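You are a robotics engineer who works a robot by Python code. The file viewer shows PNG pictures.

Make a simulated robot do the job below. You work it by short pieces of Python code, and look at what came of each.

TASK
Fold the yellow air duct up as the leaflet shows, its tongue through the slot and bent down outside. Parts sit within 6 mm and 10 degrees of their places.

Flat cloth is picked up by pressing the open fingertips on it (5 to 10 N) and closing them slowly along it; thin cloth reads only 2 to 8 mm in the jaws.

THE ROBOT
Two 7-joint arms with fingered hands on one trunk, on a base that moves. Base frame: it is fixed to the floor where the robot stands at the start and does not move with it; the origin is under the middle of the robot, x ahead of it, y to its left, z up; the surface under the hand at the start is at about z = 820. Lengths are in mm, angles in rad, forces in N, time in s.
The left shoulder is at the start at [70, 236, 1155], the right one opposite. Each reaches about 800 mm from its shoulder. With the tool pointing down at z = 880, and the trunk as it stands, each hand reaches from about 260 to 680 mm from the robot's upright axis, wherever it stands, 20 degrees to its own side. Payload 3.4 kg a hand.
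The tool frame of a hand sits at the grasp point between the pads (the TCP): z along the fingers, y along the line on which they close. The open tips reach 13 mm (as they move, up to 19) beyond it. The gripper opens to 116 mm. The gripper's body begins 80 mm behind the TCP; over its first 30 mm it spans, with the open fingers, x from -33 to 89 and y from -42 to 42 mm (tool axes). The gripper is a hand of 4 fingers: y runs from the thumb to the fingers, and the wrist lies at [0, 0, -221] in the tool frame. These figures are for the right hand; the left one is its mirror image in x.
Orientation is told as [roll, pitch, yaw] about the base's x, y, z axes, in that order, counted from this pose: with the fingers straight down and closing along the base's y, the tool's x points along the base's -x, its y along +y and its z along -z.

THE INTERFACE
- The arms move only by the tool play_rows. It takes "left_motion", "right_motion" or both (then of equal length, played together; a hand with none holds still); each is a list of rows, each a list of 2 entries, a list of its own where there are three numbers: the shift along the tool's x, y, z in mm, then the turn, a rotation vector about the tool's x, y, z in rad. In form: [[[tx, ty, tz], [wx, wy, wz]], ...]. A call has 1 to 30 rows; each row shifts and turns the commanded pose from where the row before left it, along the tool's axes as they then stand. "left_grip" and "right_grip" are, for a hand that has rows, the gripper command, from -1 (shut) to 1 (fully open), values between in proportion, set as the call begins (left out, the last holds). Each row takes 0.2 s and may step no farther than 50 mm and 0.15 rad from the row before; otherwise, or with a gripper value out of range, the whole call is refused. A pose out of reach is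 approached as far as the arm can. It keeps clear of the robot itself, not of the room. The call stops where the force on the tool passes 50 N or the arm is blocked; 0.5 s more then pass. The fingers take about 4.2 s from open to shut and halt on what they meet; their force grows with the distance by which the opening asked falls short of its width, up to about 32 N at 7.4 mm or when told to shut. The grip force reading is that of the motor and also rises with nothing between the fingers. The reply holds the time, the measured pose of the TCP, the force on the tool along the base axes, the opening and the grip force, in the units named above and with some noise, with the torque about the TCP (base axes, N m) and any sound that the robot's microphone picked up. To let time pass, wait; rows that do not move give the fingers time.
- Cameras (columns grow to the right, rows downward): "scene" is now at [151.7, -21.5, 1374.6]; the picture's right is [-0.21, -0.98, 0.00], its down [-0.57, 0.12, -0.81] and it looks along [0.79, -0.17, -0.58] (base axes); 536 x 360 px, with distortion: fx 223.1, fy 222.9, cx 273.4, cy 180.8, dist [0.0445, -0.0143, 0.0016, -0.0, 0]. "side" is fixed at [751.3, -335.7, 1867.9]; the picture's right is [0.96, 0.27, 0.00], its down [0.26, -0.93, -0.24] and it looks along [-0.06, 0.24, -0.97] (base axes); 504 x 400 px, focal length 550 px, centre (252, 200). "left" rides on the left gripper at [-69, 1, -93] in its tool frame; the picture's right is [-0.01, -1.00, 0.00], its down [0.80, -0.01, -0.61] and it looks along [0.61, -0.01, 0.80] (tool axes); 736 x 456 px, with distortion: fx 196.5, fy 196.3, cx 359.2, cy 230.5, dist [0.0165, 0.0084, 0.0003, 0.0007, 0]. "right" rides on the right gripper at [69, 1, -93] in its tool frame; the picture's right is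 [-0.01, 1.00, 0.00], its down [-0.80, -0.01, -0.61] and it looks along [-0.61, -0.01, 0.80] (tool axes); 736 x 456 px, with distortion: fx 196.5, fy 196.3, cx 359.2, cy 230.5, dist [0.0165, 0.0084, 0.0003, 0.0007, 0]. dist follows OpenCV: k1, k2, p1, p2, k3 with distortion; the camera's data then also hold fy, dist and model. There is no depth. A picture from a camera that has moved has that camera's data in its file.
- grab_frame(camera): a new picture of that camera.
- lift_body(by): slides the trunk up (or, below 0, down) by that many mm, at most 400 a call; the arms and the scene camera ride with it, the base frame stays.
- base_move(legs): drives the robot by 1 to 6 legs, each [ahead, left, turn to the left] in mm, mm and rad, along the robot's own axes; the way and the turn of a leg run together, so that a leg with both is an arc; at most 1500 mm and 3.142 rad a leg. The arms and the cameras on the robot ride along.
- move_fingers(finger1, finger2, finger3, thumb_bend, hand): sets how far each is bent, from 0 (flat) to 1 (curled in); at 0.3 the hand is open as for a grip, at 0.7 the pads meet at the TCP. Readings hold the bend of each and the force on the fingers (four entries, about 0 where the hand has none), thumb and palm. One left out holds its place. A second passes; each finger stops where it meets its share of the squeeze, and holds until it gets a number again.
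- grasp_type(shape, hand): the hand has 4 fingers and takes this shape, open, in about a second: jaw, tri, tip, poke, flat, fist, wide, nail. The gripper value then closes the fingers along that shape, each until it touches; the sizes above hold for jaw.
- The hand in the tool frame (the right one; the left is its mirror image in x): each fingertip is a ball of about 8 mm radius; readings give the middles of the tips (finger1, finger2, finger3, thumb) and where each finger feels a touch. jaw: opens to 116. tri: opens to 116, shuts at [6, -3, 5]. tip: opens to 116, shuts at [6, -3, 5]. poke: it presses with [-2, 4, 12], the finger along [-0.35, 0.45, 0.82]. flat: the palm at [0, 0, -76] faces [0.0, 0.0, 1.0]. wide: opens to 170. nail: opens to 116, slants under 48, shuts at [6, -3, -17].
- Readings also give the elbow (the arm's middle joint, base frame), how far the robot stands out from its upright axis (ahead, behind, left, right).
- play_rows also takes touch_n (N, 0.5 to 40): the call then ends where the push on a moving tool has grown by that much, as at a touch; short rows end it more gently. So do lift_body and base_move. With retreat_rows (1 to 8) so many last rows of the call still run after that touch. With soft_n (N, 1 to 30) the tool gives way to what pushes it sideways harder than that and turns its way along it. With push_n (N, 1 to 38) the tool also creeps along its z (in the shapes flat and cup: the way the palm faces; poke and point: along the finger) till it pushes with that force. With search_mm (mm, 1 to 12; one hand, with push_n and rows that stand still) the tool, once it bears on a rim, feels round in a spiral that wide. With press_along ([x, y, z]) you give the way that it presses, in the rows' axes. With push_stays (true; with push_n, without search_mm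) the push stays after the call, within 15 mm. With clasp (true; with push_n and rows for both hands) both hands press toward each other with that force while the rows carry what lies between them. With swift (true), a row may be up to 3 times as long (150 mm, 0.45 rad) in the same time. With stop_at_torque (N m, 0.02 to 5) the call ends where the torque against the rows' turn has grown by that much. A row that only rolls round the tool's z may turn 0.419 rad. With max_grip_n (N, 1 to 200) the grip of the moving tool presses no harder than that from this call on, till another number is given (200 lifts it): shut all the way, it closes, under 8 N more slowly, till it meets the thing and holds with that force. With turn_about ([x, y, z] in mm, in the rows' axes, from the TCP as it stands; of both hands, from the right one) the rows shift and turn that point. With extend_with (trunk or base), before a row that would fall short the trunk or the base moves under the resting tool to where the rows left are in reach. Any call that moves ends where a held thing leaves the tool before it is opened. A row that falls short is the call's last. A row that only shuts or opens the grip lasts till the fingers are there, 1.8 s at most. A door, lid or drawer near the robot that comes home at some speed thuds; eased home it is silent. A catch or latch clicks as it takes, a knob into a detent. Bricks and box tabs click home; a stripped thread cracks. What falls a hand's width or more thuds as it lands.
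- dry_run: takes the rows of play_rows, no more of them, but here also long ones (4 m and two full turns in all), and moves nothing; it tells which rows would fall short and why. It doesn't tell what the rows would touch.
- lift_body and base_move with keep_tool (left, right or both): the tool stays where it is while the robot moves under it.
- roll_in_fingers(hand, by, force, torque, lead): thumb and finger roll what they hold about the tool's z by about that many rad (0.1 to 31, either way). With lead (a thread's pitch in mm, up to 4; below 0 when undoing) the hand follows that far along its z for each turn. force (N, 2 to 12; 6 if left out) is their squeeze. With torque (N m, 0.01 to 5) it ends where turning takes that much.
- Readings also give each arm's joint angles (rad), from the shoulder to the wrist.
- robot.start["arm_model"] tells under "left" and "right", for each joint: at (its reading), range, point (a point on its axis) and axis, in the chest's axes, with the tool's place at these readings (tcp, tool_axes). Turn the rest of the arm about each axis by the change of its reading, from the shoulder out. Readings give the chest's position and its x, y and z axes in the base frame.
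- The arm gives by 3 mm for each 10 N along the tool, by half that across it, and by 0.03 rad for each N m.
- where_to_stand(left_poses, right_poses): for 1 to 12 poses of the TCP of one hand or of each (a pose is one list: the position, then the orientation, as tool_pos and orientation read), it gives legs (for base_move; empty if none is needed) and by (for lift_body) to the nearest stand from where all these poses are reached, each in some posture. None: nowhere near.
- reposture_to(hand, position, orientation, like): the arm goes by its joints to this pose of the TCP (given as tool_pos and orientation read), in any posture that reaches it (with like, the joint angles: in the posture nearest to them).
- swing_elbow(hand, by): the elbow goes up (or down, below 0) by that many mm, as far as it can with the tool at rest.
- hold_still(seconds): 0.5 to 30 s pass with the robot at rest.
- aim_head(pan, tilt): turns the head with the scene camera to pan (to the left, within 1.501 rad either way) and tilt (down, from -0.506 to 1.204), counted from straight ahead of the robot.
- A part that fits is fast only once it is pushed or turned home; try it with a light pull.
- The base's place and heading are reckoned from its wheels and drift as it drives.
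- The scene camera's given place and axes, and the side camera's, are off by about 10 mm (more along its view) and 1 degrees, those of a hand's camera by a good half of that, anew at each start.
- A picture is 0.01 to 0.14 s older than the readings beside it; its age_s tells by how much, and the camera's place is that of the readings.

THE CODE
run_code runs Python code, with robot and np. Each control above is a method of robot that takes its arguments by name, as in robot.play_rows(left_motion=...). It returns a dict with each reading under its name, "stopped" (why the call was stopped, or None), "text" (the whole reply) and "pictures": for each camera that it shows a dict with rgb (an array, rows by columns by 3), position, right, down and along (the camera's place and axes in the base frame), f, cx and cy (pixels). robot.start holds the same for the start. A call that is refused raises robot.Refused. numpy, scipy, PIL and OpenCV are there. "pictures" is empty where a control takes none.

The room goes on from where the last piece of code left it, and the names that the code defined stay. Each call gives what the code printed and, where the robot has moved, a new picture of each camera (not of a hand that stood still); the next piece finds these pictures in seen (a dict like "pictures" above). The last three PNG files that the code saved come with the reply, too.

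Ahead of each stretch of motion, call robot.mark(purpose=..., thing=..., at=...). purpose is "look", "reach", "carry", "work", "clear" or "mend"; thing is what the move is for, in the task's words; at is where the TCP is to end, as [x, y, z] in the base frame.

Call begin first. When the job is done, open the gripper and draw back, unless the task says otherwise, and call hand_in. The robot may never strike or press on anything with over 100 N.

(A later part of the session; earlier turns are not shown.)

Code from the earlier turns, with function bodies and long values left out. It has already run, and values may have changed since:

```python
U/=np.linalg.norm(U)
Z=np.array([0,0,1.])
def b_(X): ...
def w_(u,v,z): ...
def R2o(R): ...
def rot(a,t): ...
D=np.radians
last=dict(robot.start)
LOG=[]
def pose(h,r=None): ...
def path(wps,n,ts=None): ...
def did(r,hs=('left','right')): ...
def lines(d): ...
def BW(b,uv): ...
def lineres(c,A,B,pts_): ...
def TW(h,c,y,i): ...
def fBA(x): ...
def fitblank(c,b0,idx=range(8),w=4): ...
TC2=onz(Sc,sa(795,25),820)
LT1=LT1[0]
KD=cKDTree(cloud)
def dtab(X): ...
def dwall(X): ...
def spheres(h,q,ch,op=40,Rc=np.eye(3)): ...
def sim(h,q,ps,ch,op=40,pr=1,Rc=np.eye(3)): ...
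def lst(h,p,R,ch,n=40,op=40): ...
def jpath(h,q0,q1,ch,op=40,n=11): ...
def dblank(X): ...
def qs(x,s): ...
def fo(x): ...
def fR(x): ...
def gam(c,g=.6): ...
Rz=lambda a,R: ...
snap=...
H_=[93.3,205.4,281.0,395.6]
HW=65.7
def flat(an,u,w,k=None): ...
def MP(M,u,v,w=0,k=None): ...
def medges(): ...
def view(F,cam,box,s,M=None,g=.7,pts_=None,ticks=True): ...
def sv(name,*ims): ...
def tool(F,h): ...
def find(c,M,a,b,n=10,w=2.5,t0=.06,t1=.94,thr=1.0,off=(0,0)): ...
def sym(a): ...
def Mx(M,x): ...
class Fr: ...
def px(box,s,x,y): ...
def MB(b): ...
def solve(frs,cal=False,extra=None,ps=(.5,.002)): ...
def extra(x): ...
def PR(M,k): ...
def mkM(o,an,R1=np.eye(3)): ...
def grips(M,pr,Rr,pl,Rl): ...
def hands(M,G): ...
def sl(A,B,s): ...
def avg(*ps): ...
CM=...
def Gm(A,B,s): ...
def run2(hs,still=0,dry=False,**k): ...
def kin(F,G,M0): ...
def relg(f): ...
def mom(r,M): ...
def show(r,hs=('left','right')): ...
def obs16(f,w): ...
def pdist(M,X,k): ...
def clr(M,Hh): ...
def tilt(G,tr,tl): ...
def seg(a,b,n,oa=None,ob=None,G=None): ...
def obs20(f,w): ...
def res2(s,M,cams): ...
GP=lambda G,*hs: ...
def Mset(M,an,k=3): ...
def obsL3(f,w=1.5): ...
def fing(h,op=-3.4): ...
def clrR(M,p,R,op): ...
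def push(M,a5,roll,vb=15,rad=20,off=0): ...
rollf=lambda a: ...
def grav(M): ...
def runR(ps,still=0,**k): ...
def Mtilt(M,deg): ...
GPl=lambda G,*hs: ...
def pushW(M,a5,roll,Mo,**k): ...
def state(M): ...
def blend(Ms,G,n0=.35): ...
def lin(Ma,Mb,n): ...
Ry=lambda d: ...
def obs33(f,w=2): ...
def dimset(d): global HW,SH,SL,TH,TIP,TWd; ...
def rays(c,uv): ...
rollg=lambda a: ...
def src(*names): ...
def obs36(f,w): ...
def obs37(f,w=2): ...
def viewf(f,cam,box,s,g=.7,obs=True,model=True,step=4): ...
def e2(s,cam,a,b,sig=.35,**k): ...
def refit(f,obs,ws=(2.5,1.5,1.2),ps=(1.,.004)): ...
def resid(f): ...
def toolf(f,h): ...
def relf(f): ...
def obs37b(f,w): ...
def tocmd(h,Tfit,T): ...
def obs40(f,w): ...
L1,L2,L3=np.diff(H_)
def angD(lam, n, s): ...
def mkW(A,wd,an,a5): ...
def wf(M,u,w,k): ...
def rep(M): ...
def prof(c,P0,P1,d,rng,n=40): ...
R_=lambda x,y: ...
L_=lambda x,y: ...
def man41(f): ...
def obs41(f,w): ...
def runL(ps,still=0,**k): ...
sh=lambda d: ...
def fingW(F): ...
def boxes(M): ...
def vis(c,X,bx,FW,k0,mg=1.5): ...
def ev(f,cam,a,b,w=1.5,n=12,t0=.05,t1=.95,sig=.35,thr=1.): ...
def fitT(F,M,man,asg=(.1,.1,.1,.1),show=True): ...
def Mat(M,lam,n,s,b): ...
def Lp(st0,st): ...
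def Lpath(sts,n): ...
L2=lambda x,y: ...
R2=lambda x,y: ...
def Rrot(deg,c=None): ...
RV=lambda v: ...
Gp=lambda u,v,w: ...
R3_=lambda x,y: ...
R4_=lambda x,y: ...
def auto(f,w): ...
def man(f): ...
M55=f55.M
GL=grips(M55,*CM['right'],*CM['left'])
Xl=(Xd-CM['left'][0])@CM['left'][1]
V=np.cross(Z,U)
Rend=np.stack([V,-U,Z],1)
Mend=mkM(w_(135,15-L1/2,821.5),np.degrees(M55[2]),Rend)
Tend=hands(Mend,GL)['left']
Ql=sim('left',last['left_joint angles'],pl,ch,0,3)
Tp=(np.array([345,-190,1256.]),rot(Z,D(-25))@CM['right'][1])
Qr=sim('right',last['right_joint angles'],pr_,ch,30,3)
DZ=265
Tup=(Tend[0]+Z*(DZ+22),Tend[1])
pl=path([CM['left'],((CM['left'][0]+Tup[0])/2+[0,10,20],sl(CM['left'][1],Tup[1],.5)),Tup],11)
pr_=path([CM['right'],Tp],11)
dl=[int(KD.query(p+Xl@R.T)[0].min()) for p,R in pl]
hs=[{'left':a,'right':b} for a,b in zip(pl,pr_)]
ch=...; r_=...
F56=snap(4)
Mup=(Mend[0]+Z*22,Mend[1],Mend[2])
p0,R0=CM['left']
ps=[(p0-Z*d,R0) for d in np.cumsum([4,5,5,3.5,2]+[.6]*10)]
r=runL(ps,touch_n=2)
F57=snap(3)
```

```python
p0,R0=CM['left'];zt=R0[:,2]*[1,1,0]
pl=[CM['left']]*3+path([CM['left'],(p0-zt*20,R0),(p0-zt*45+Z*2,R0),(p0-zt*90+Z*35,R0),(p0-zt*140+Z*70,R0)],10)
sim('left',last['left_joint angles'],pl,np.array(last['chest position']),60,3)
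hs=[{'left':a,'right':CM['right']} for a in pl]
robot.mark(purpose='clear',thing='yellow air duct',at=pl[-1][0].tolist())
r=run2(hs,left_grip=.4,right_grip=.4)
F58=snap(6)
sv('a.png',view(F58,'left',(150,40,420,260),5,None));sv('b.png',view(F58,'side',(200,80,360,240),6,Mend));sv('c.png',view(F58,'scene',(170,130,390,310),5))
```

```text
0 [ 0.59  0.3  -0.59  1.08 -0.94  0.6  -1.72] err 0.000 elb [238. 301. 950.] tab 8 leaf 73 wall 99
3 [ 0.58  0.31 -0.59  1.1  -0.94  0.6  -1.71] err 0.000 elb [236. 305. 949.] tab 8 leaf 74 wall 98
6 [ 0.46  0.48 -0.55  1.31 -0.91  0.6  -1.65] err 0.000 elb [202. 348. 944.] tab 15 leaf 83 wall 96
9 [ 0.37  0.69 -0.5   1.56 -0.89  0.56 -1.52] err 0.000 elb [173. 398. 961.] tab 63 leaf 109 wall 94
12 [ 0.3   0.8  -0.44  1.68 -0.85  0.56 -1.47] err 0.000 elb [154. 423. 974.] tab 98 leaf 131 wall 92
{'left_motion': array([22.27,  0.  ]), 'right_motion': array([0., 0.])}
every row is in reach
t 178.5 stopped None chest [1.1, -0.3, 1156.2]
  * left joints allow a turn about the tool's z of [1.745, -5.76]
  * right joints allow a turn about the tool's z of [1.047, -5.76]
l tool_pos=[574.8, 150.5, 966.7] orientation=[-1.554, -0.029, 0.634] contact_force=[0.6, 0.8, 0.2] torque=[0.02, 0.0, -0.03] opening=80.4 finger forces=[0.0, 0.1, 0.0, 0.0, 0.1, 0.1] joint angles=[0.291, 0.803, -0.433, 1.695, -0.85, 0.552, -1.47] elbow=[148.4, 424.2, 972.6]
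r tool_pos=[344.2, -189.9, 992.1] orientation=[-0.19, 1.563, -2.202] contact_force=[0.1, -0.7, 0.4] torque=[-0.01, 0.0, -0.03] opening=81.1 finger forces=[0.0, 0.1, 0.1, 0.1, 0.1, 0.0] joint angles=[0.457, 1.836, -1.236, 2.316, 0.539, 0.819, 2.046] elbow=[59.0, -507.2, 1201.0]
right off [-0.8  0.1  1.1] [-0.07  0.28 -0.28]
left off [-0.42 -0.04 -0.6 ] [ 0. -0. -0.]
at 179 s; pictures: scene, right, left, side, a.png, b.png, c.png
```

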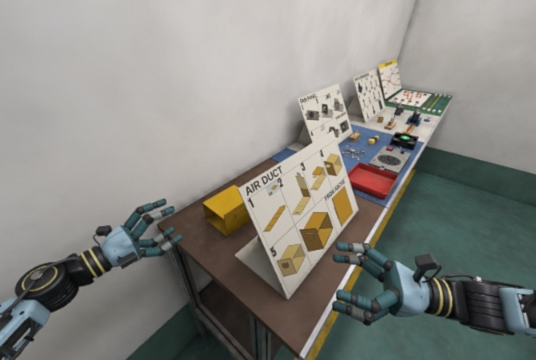

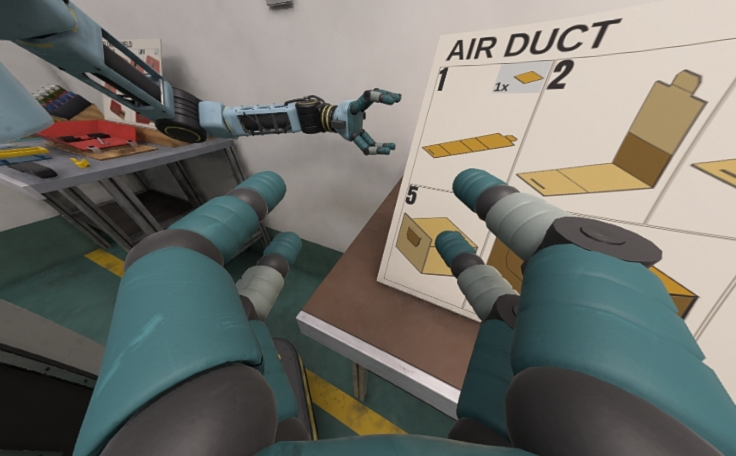

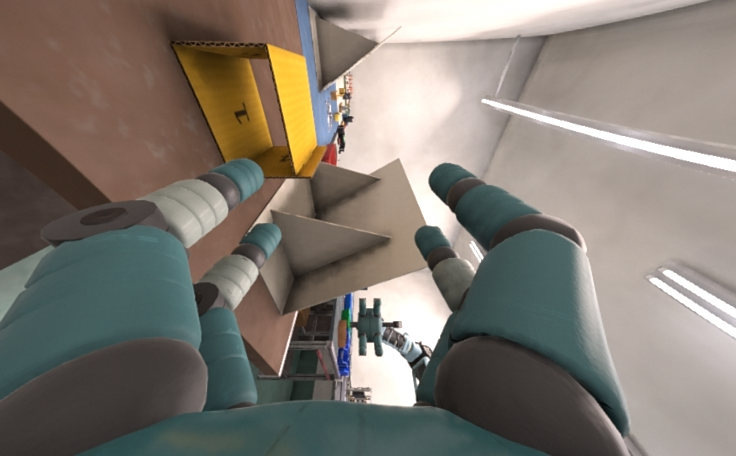

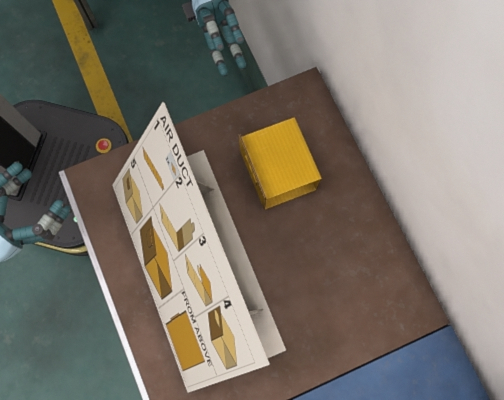

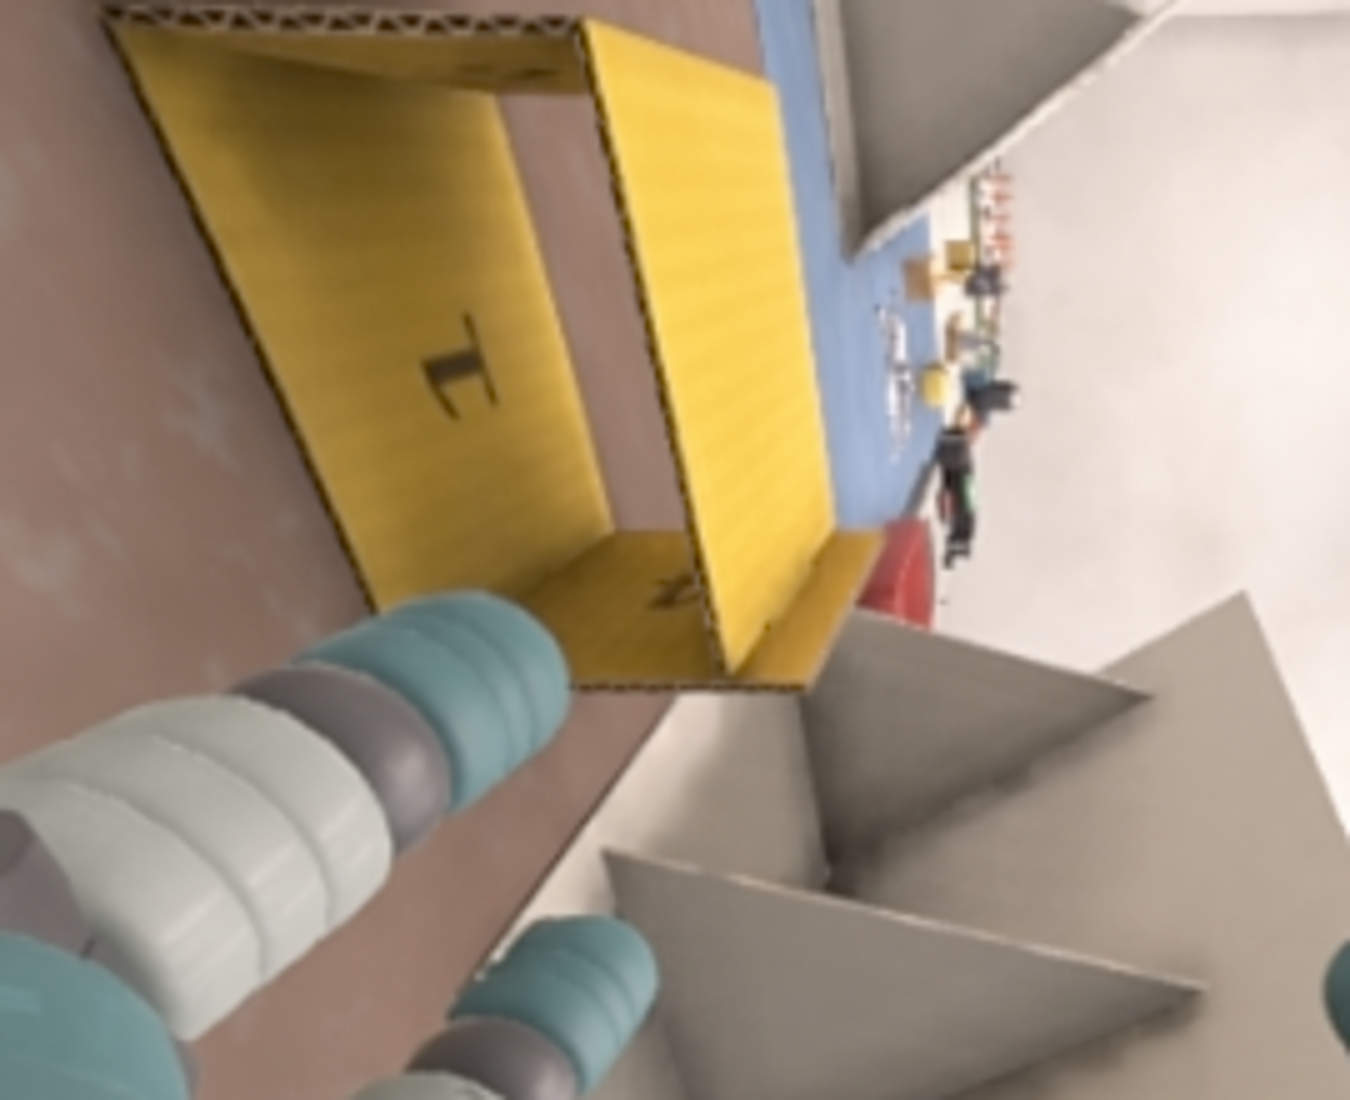

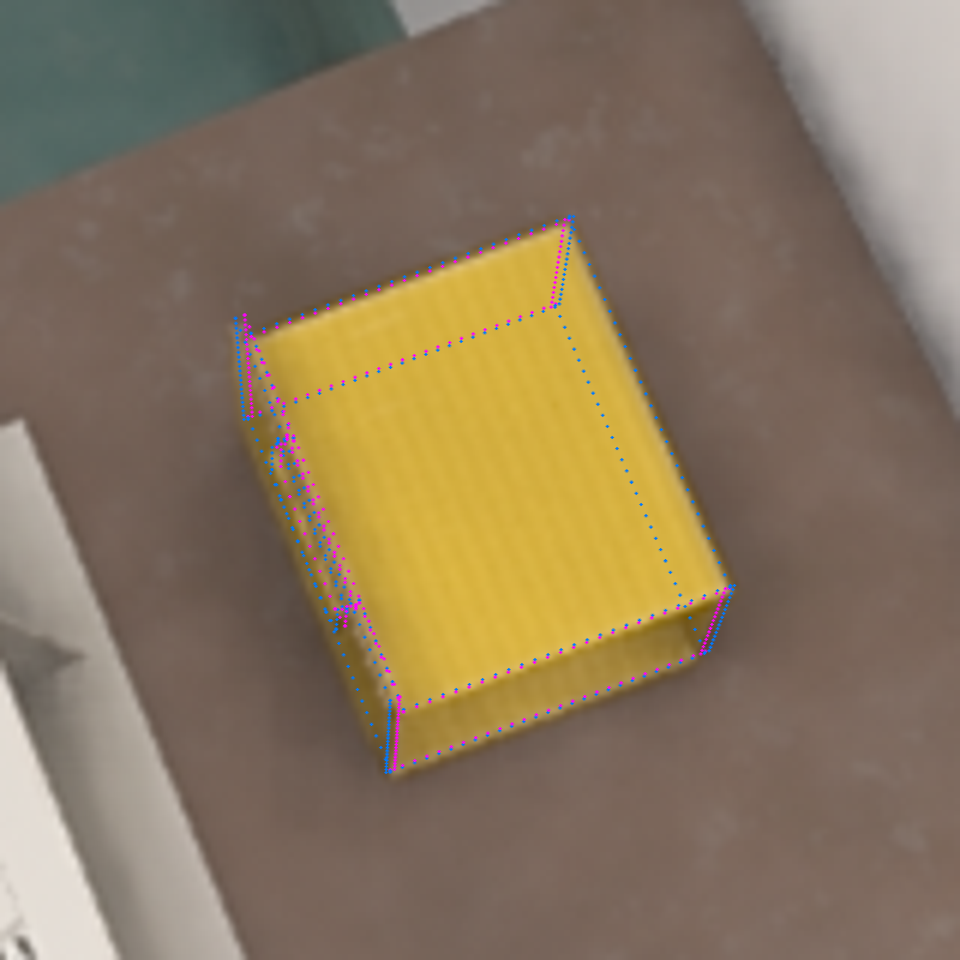

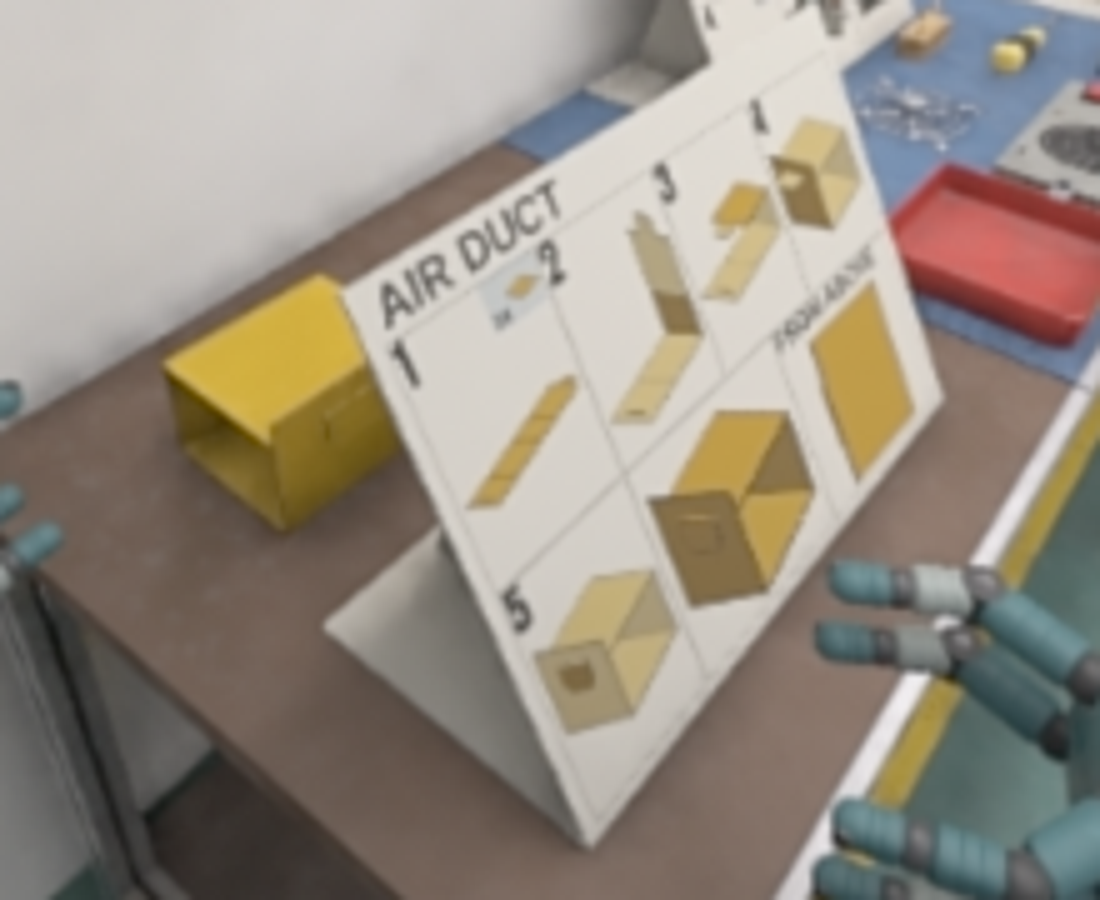

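```python
r=did(robot.hold_still(seconds=3));F59=snap(6)
L5=lambda x,y:px((150,40),5,x,y)
ff=Fr(F59,Mend,(.1,.1,.1,.01));ff.gp={};ff.nm={}
def man(f):
    for a,xy in [('(H2,W,0,1)',(112,15)),('(H3,W,0,2)',(580,26)),('(H3,-W,-t,3)',(777,85)),('(H2,-W,t,1)',(494,93)),('(H1,-W,t,0)',(613,531)),('(0,-W,t,0)',(882,530)),('(0,W,0,0)',(806,688)),('(SH,W,-t,3)',(732,676))]: f.p('left',a,L5(*xy),.7)
man(ff);solve([ff],ps=(1,.004))
def ob(f,w):
    man(f)
    for a,b_2 in [('(H3,-W,-t,3)','(SH,-W,-t,3)'),('(H1,-W,t,1)','(H2,-W,t,1)'),('(H2,-W,t,2)','(H3,-W,t,2)'),('(0,-W,t,0)','(H1,-W,t,0)'),('(H1,W,t,1)','(H2,W,t,1)'),('(H3,W,-t,3)','(SH,W,-t,3)')]: ev(f,'left',a,b_2,w)
refit(ff,ob,(2,1.5));rep(ff.M);print([MP(ff.M,u,v,-1.5,1)[2].round(1) for u in H_[:2] for v in (-HW,HW)])
sv('a.png',viewf(ff,'left',(150,30,360,200),5))
sv('b.png',robot.start['pictures']['side']['rgb'],F59['side']['rgb'])
sv('c.png',view(F59,'scene',(195,175,265,245),10),view(F59,'scene',(195,175,265,245),10,ff.M))
```

```text
t 181.5 stopped None chest [1.1, -0.3, 1156.2]
  * left_mean force [0.17, 0.05, 0.07]
  * right_mean force [-0.01, -0.07, 0.12]
l tool_pos=[574.8, 150.4, 966.7] orientation=[-1.554, -0.029, 0.634] contact_force=[0.6, 0.0, -0.2] torque=[0.04, 0.03, -0.03] opening=80.4 finger forces=[0.1, 0.0, 0.0, 0.1, 0.1, 0.1] joint angles=[0.291, 0.801, -0.433, 1.695, -0.85, 0.552, -1.47] elbow=[149.3, 425.6, 972.3]
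r tool_pos=[344.2, -189.9, 992.1] orientation=[-0.19, 1.563, -2.202] contact_force=[0.1, 0.2, 1.3] torque=[-0.01, -0.02, -0.02] opening=81.1 finger forces=[0.0, 0.0, 0.1, 0.0, 0.1, 0.1] joint angles=[0.457, 1.836, -1.236, 2.316, 0.539, 0.819, 2.046] elbow=[59.0, -507.2, 1201.0]
angles [90.29 89.37 90.87 88.03] med 0.29 {'left': [0.0, 0.0, -0.0, 0.0, -0.0, -0.0]}
angles [90.24 89.47 90.62 88.03] med 0.25 {'left': [0.0, -0.0, 0.0, 0.0, 0.0, 0.0]}
angles [90.23 89.47 90.58 88.03] med 0.26 {'left': [0.0, 0.0, -0.0, -0.0, 0.0, 0.0]}
lam -0.3 beta 88.3 D [1.71 0.65] tip [  2.54 -27.45] an [90.2 89.5 90.6 88. ]
[np.float64(818.6), np.float64(818.3), np.float64(819.2), np.float64(819.0)]
at 182 s; pictures: scene, side, a.png, b.png, c.png
```

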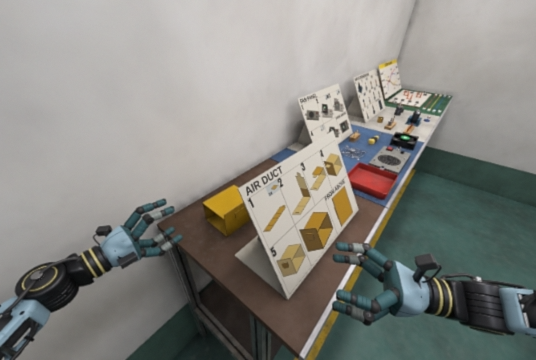

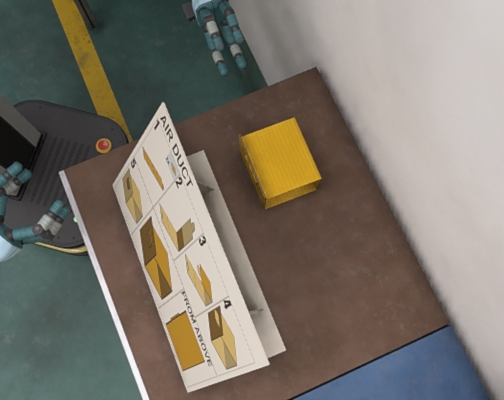

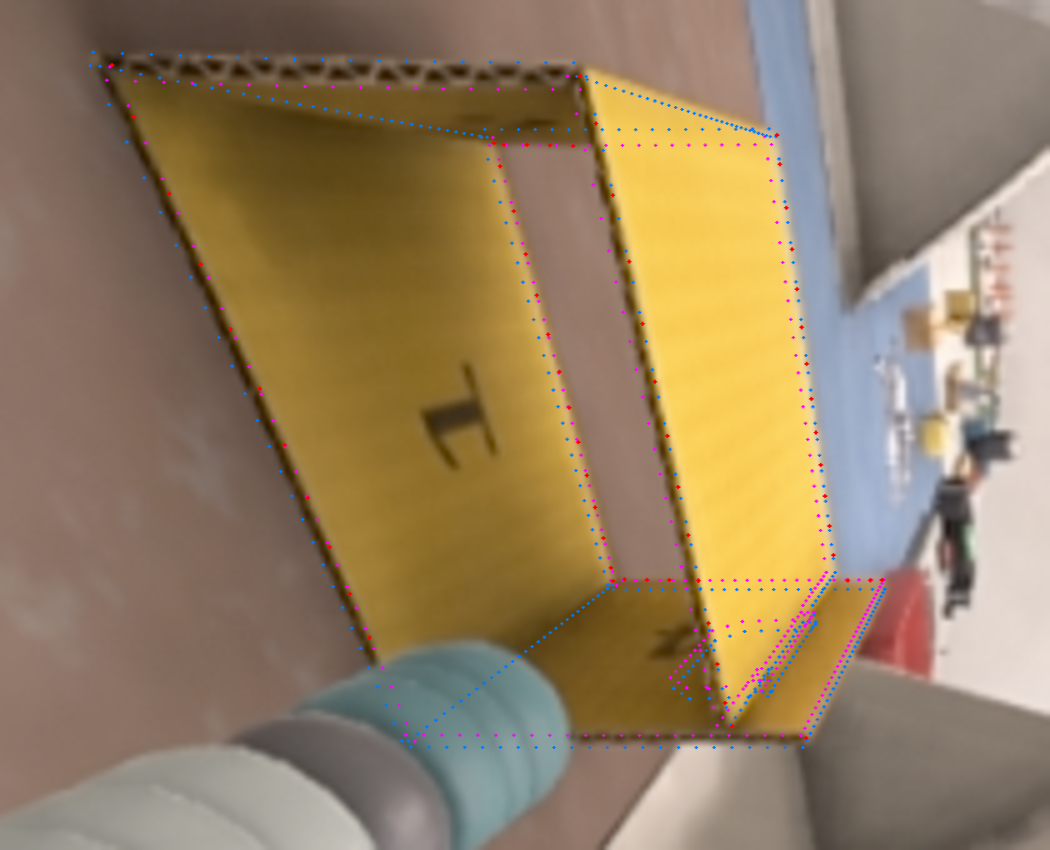

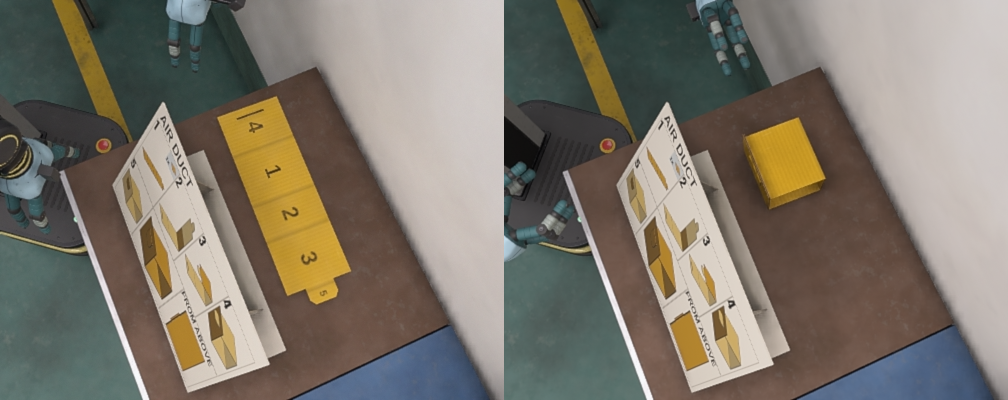

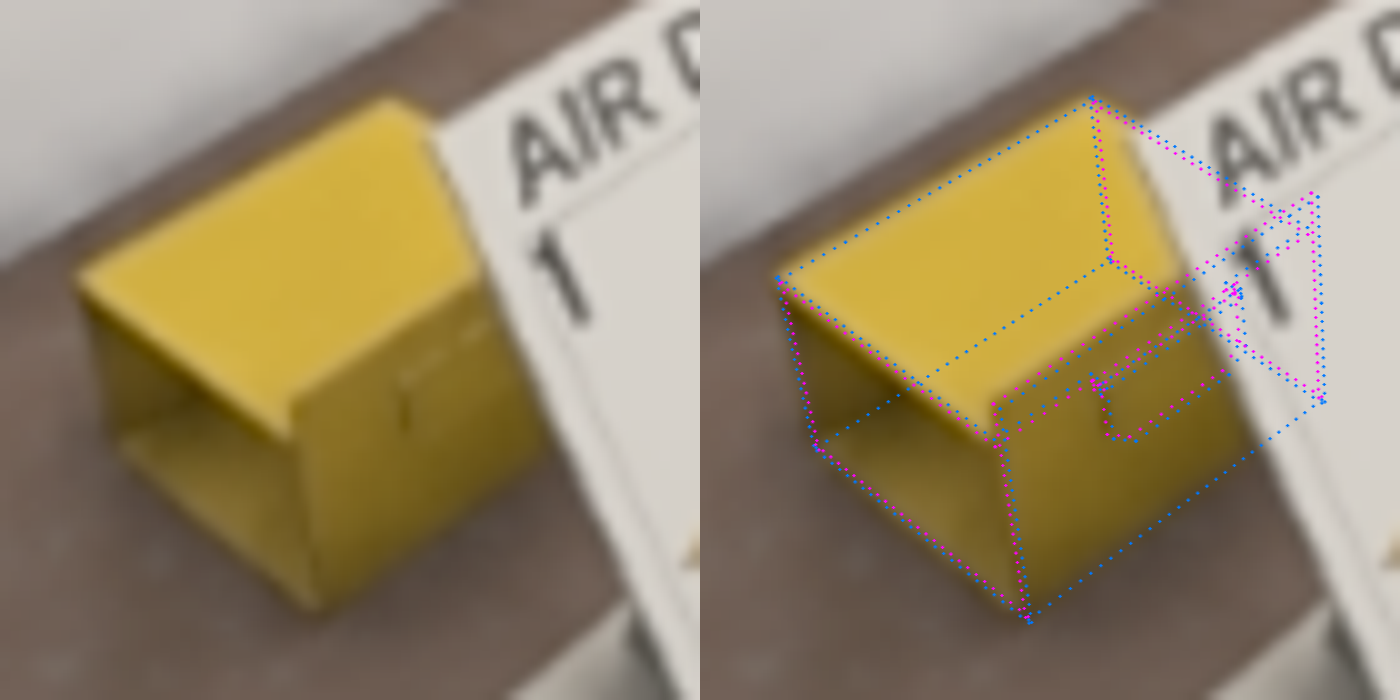

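Request:
hand_in()

```text
Handed in.
```

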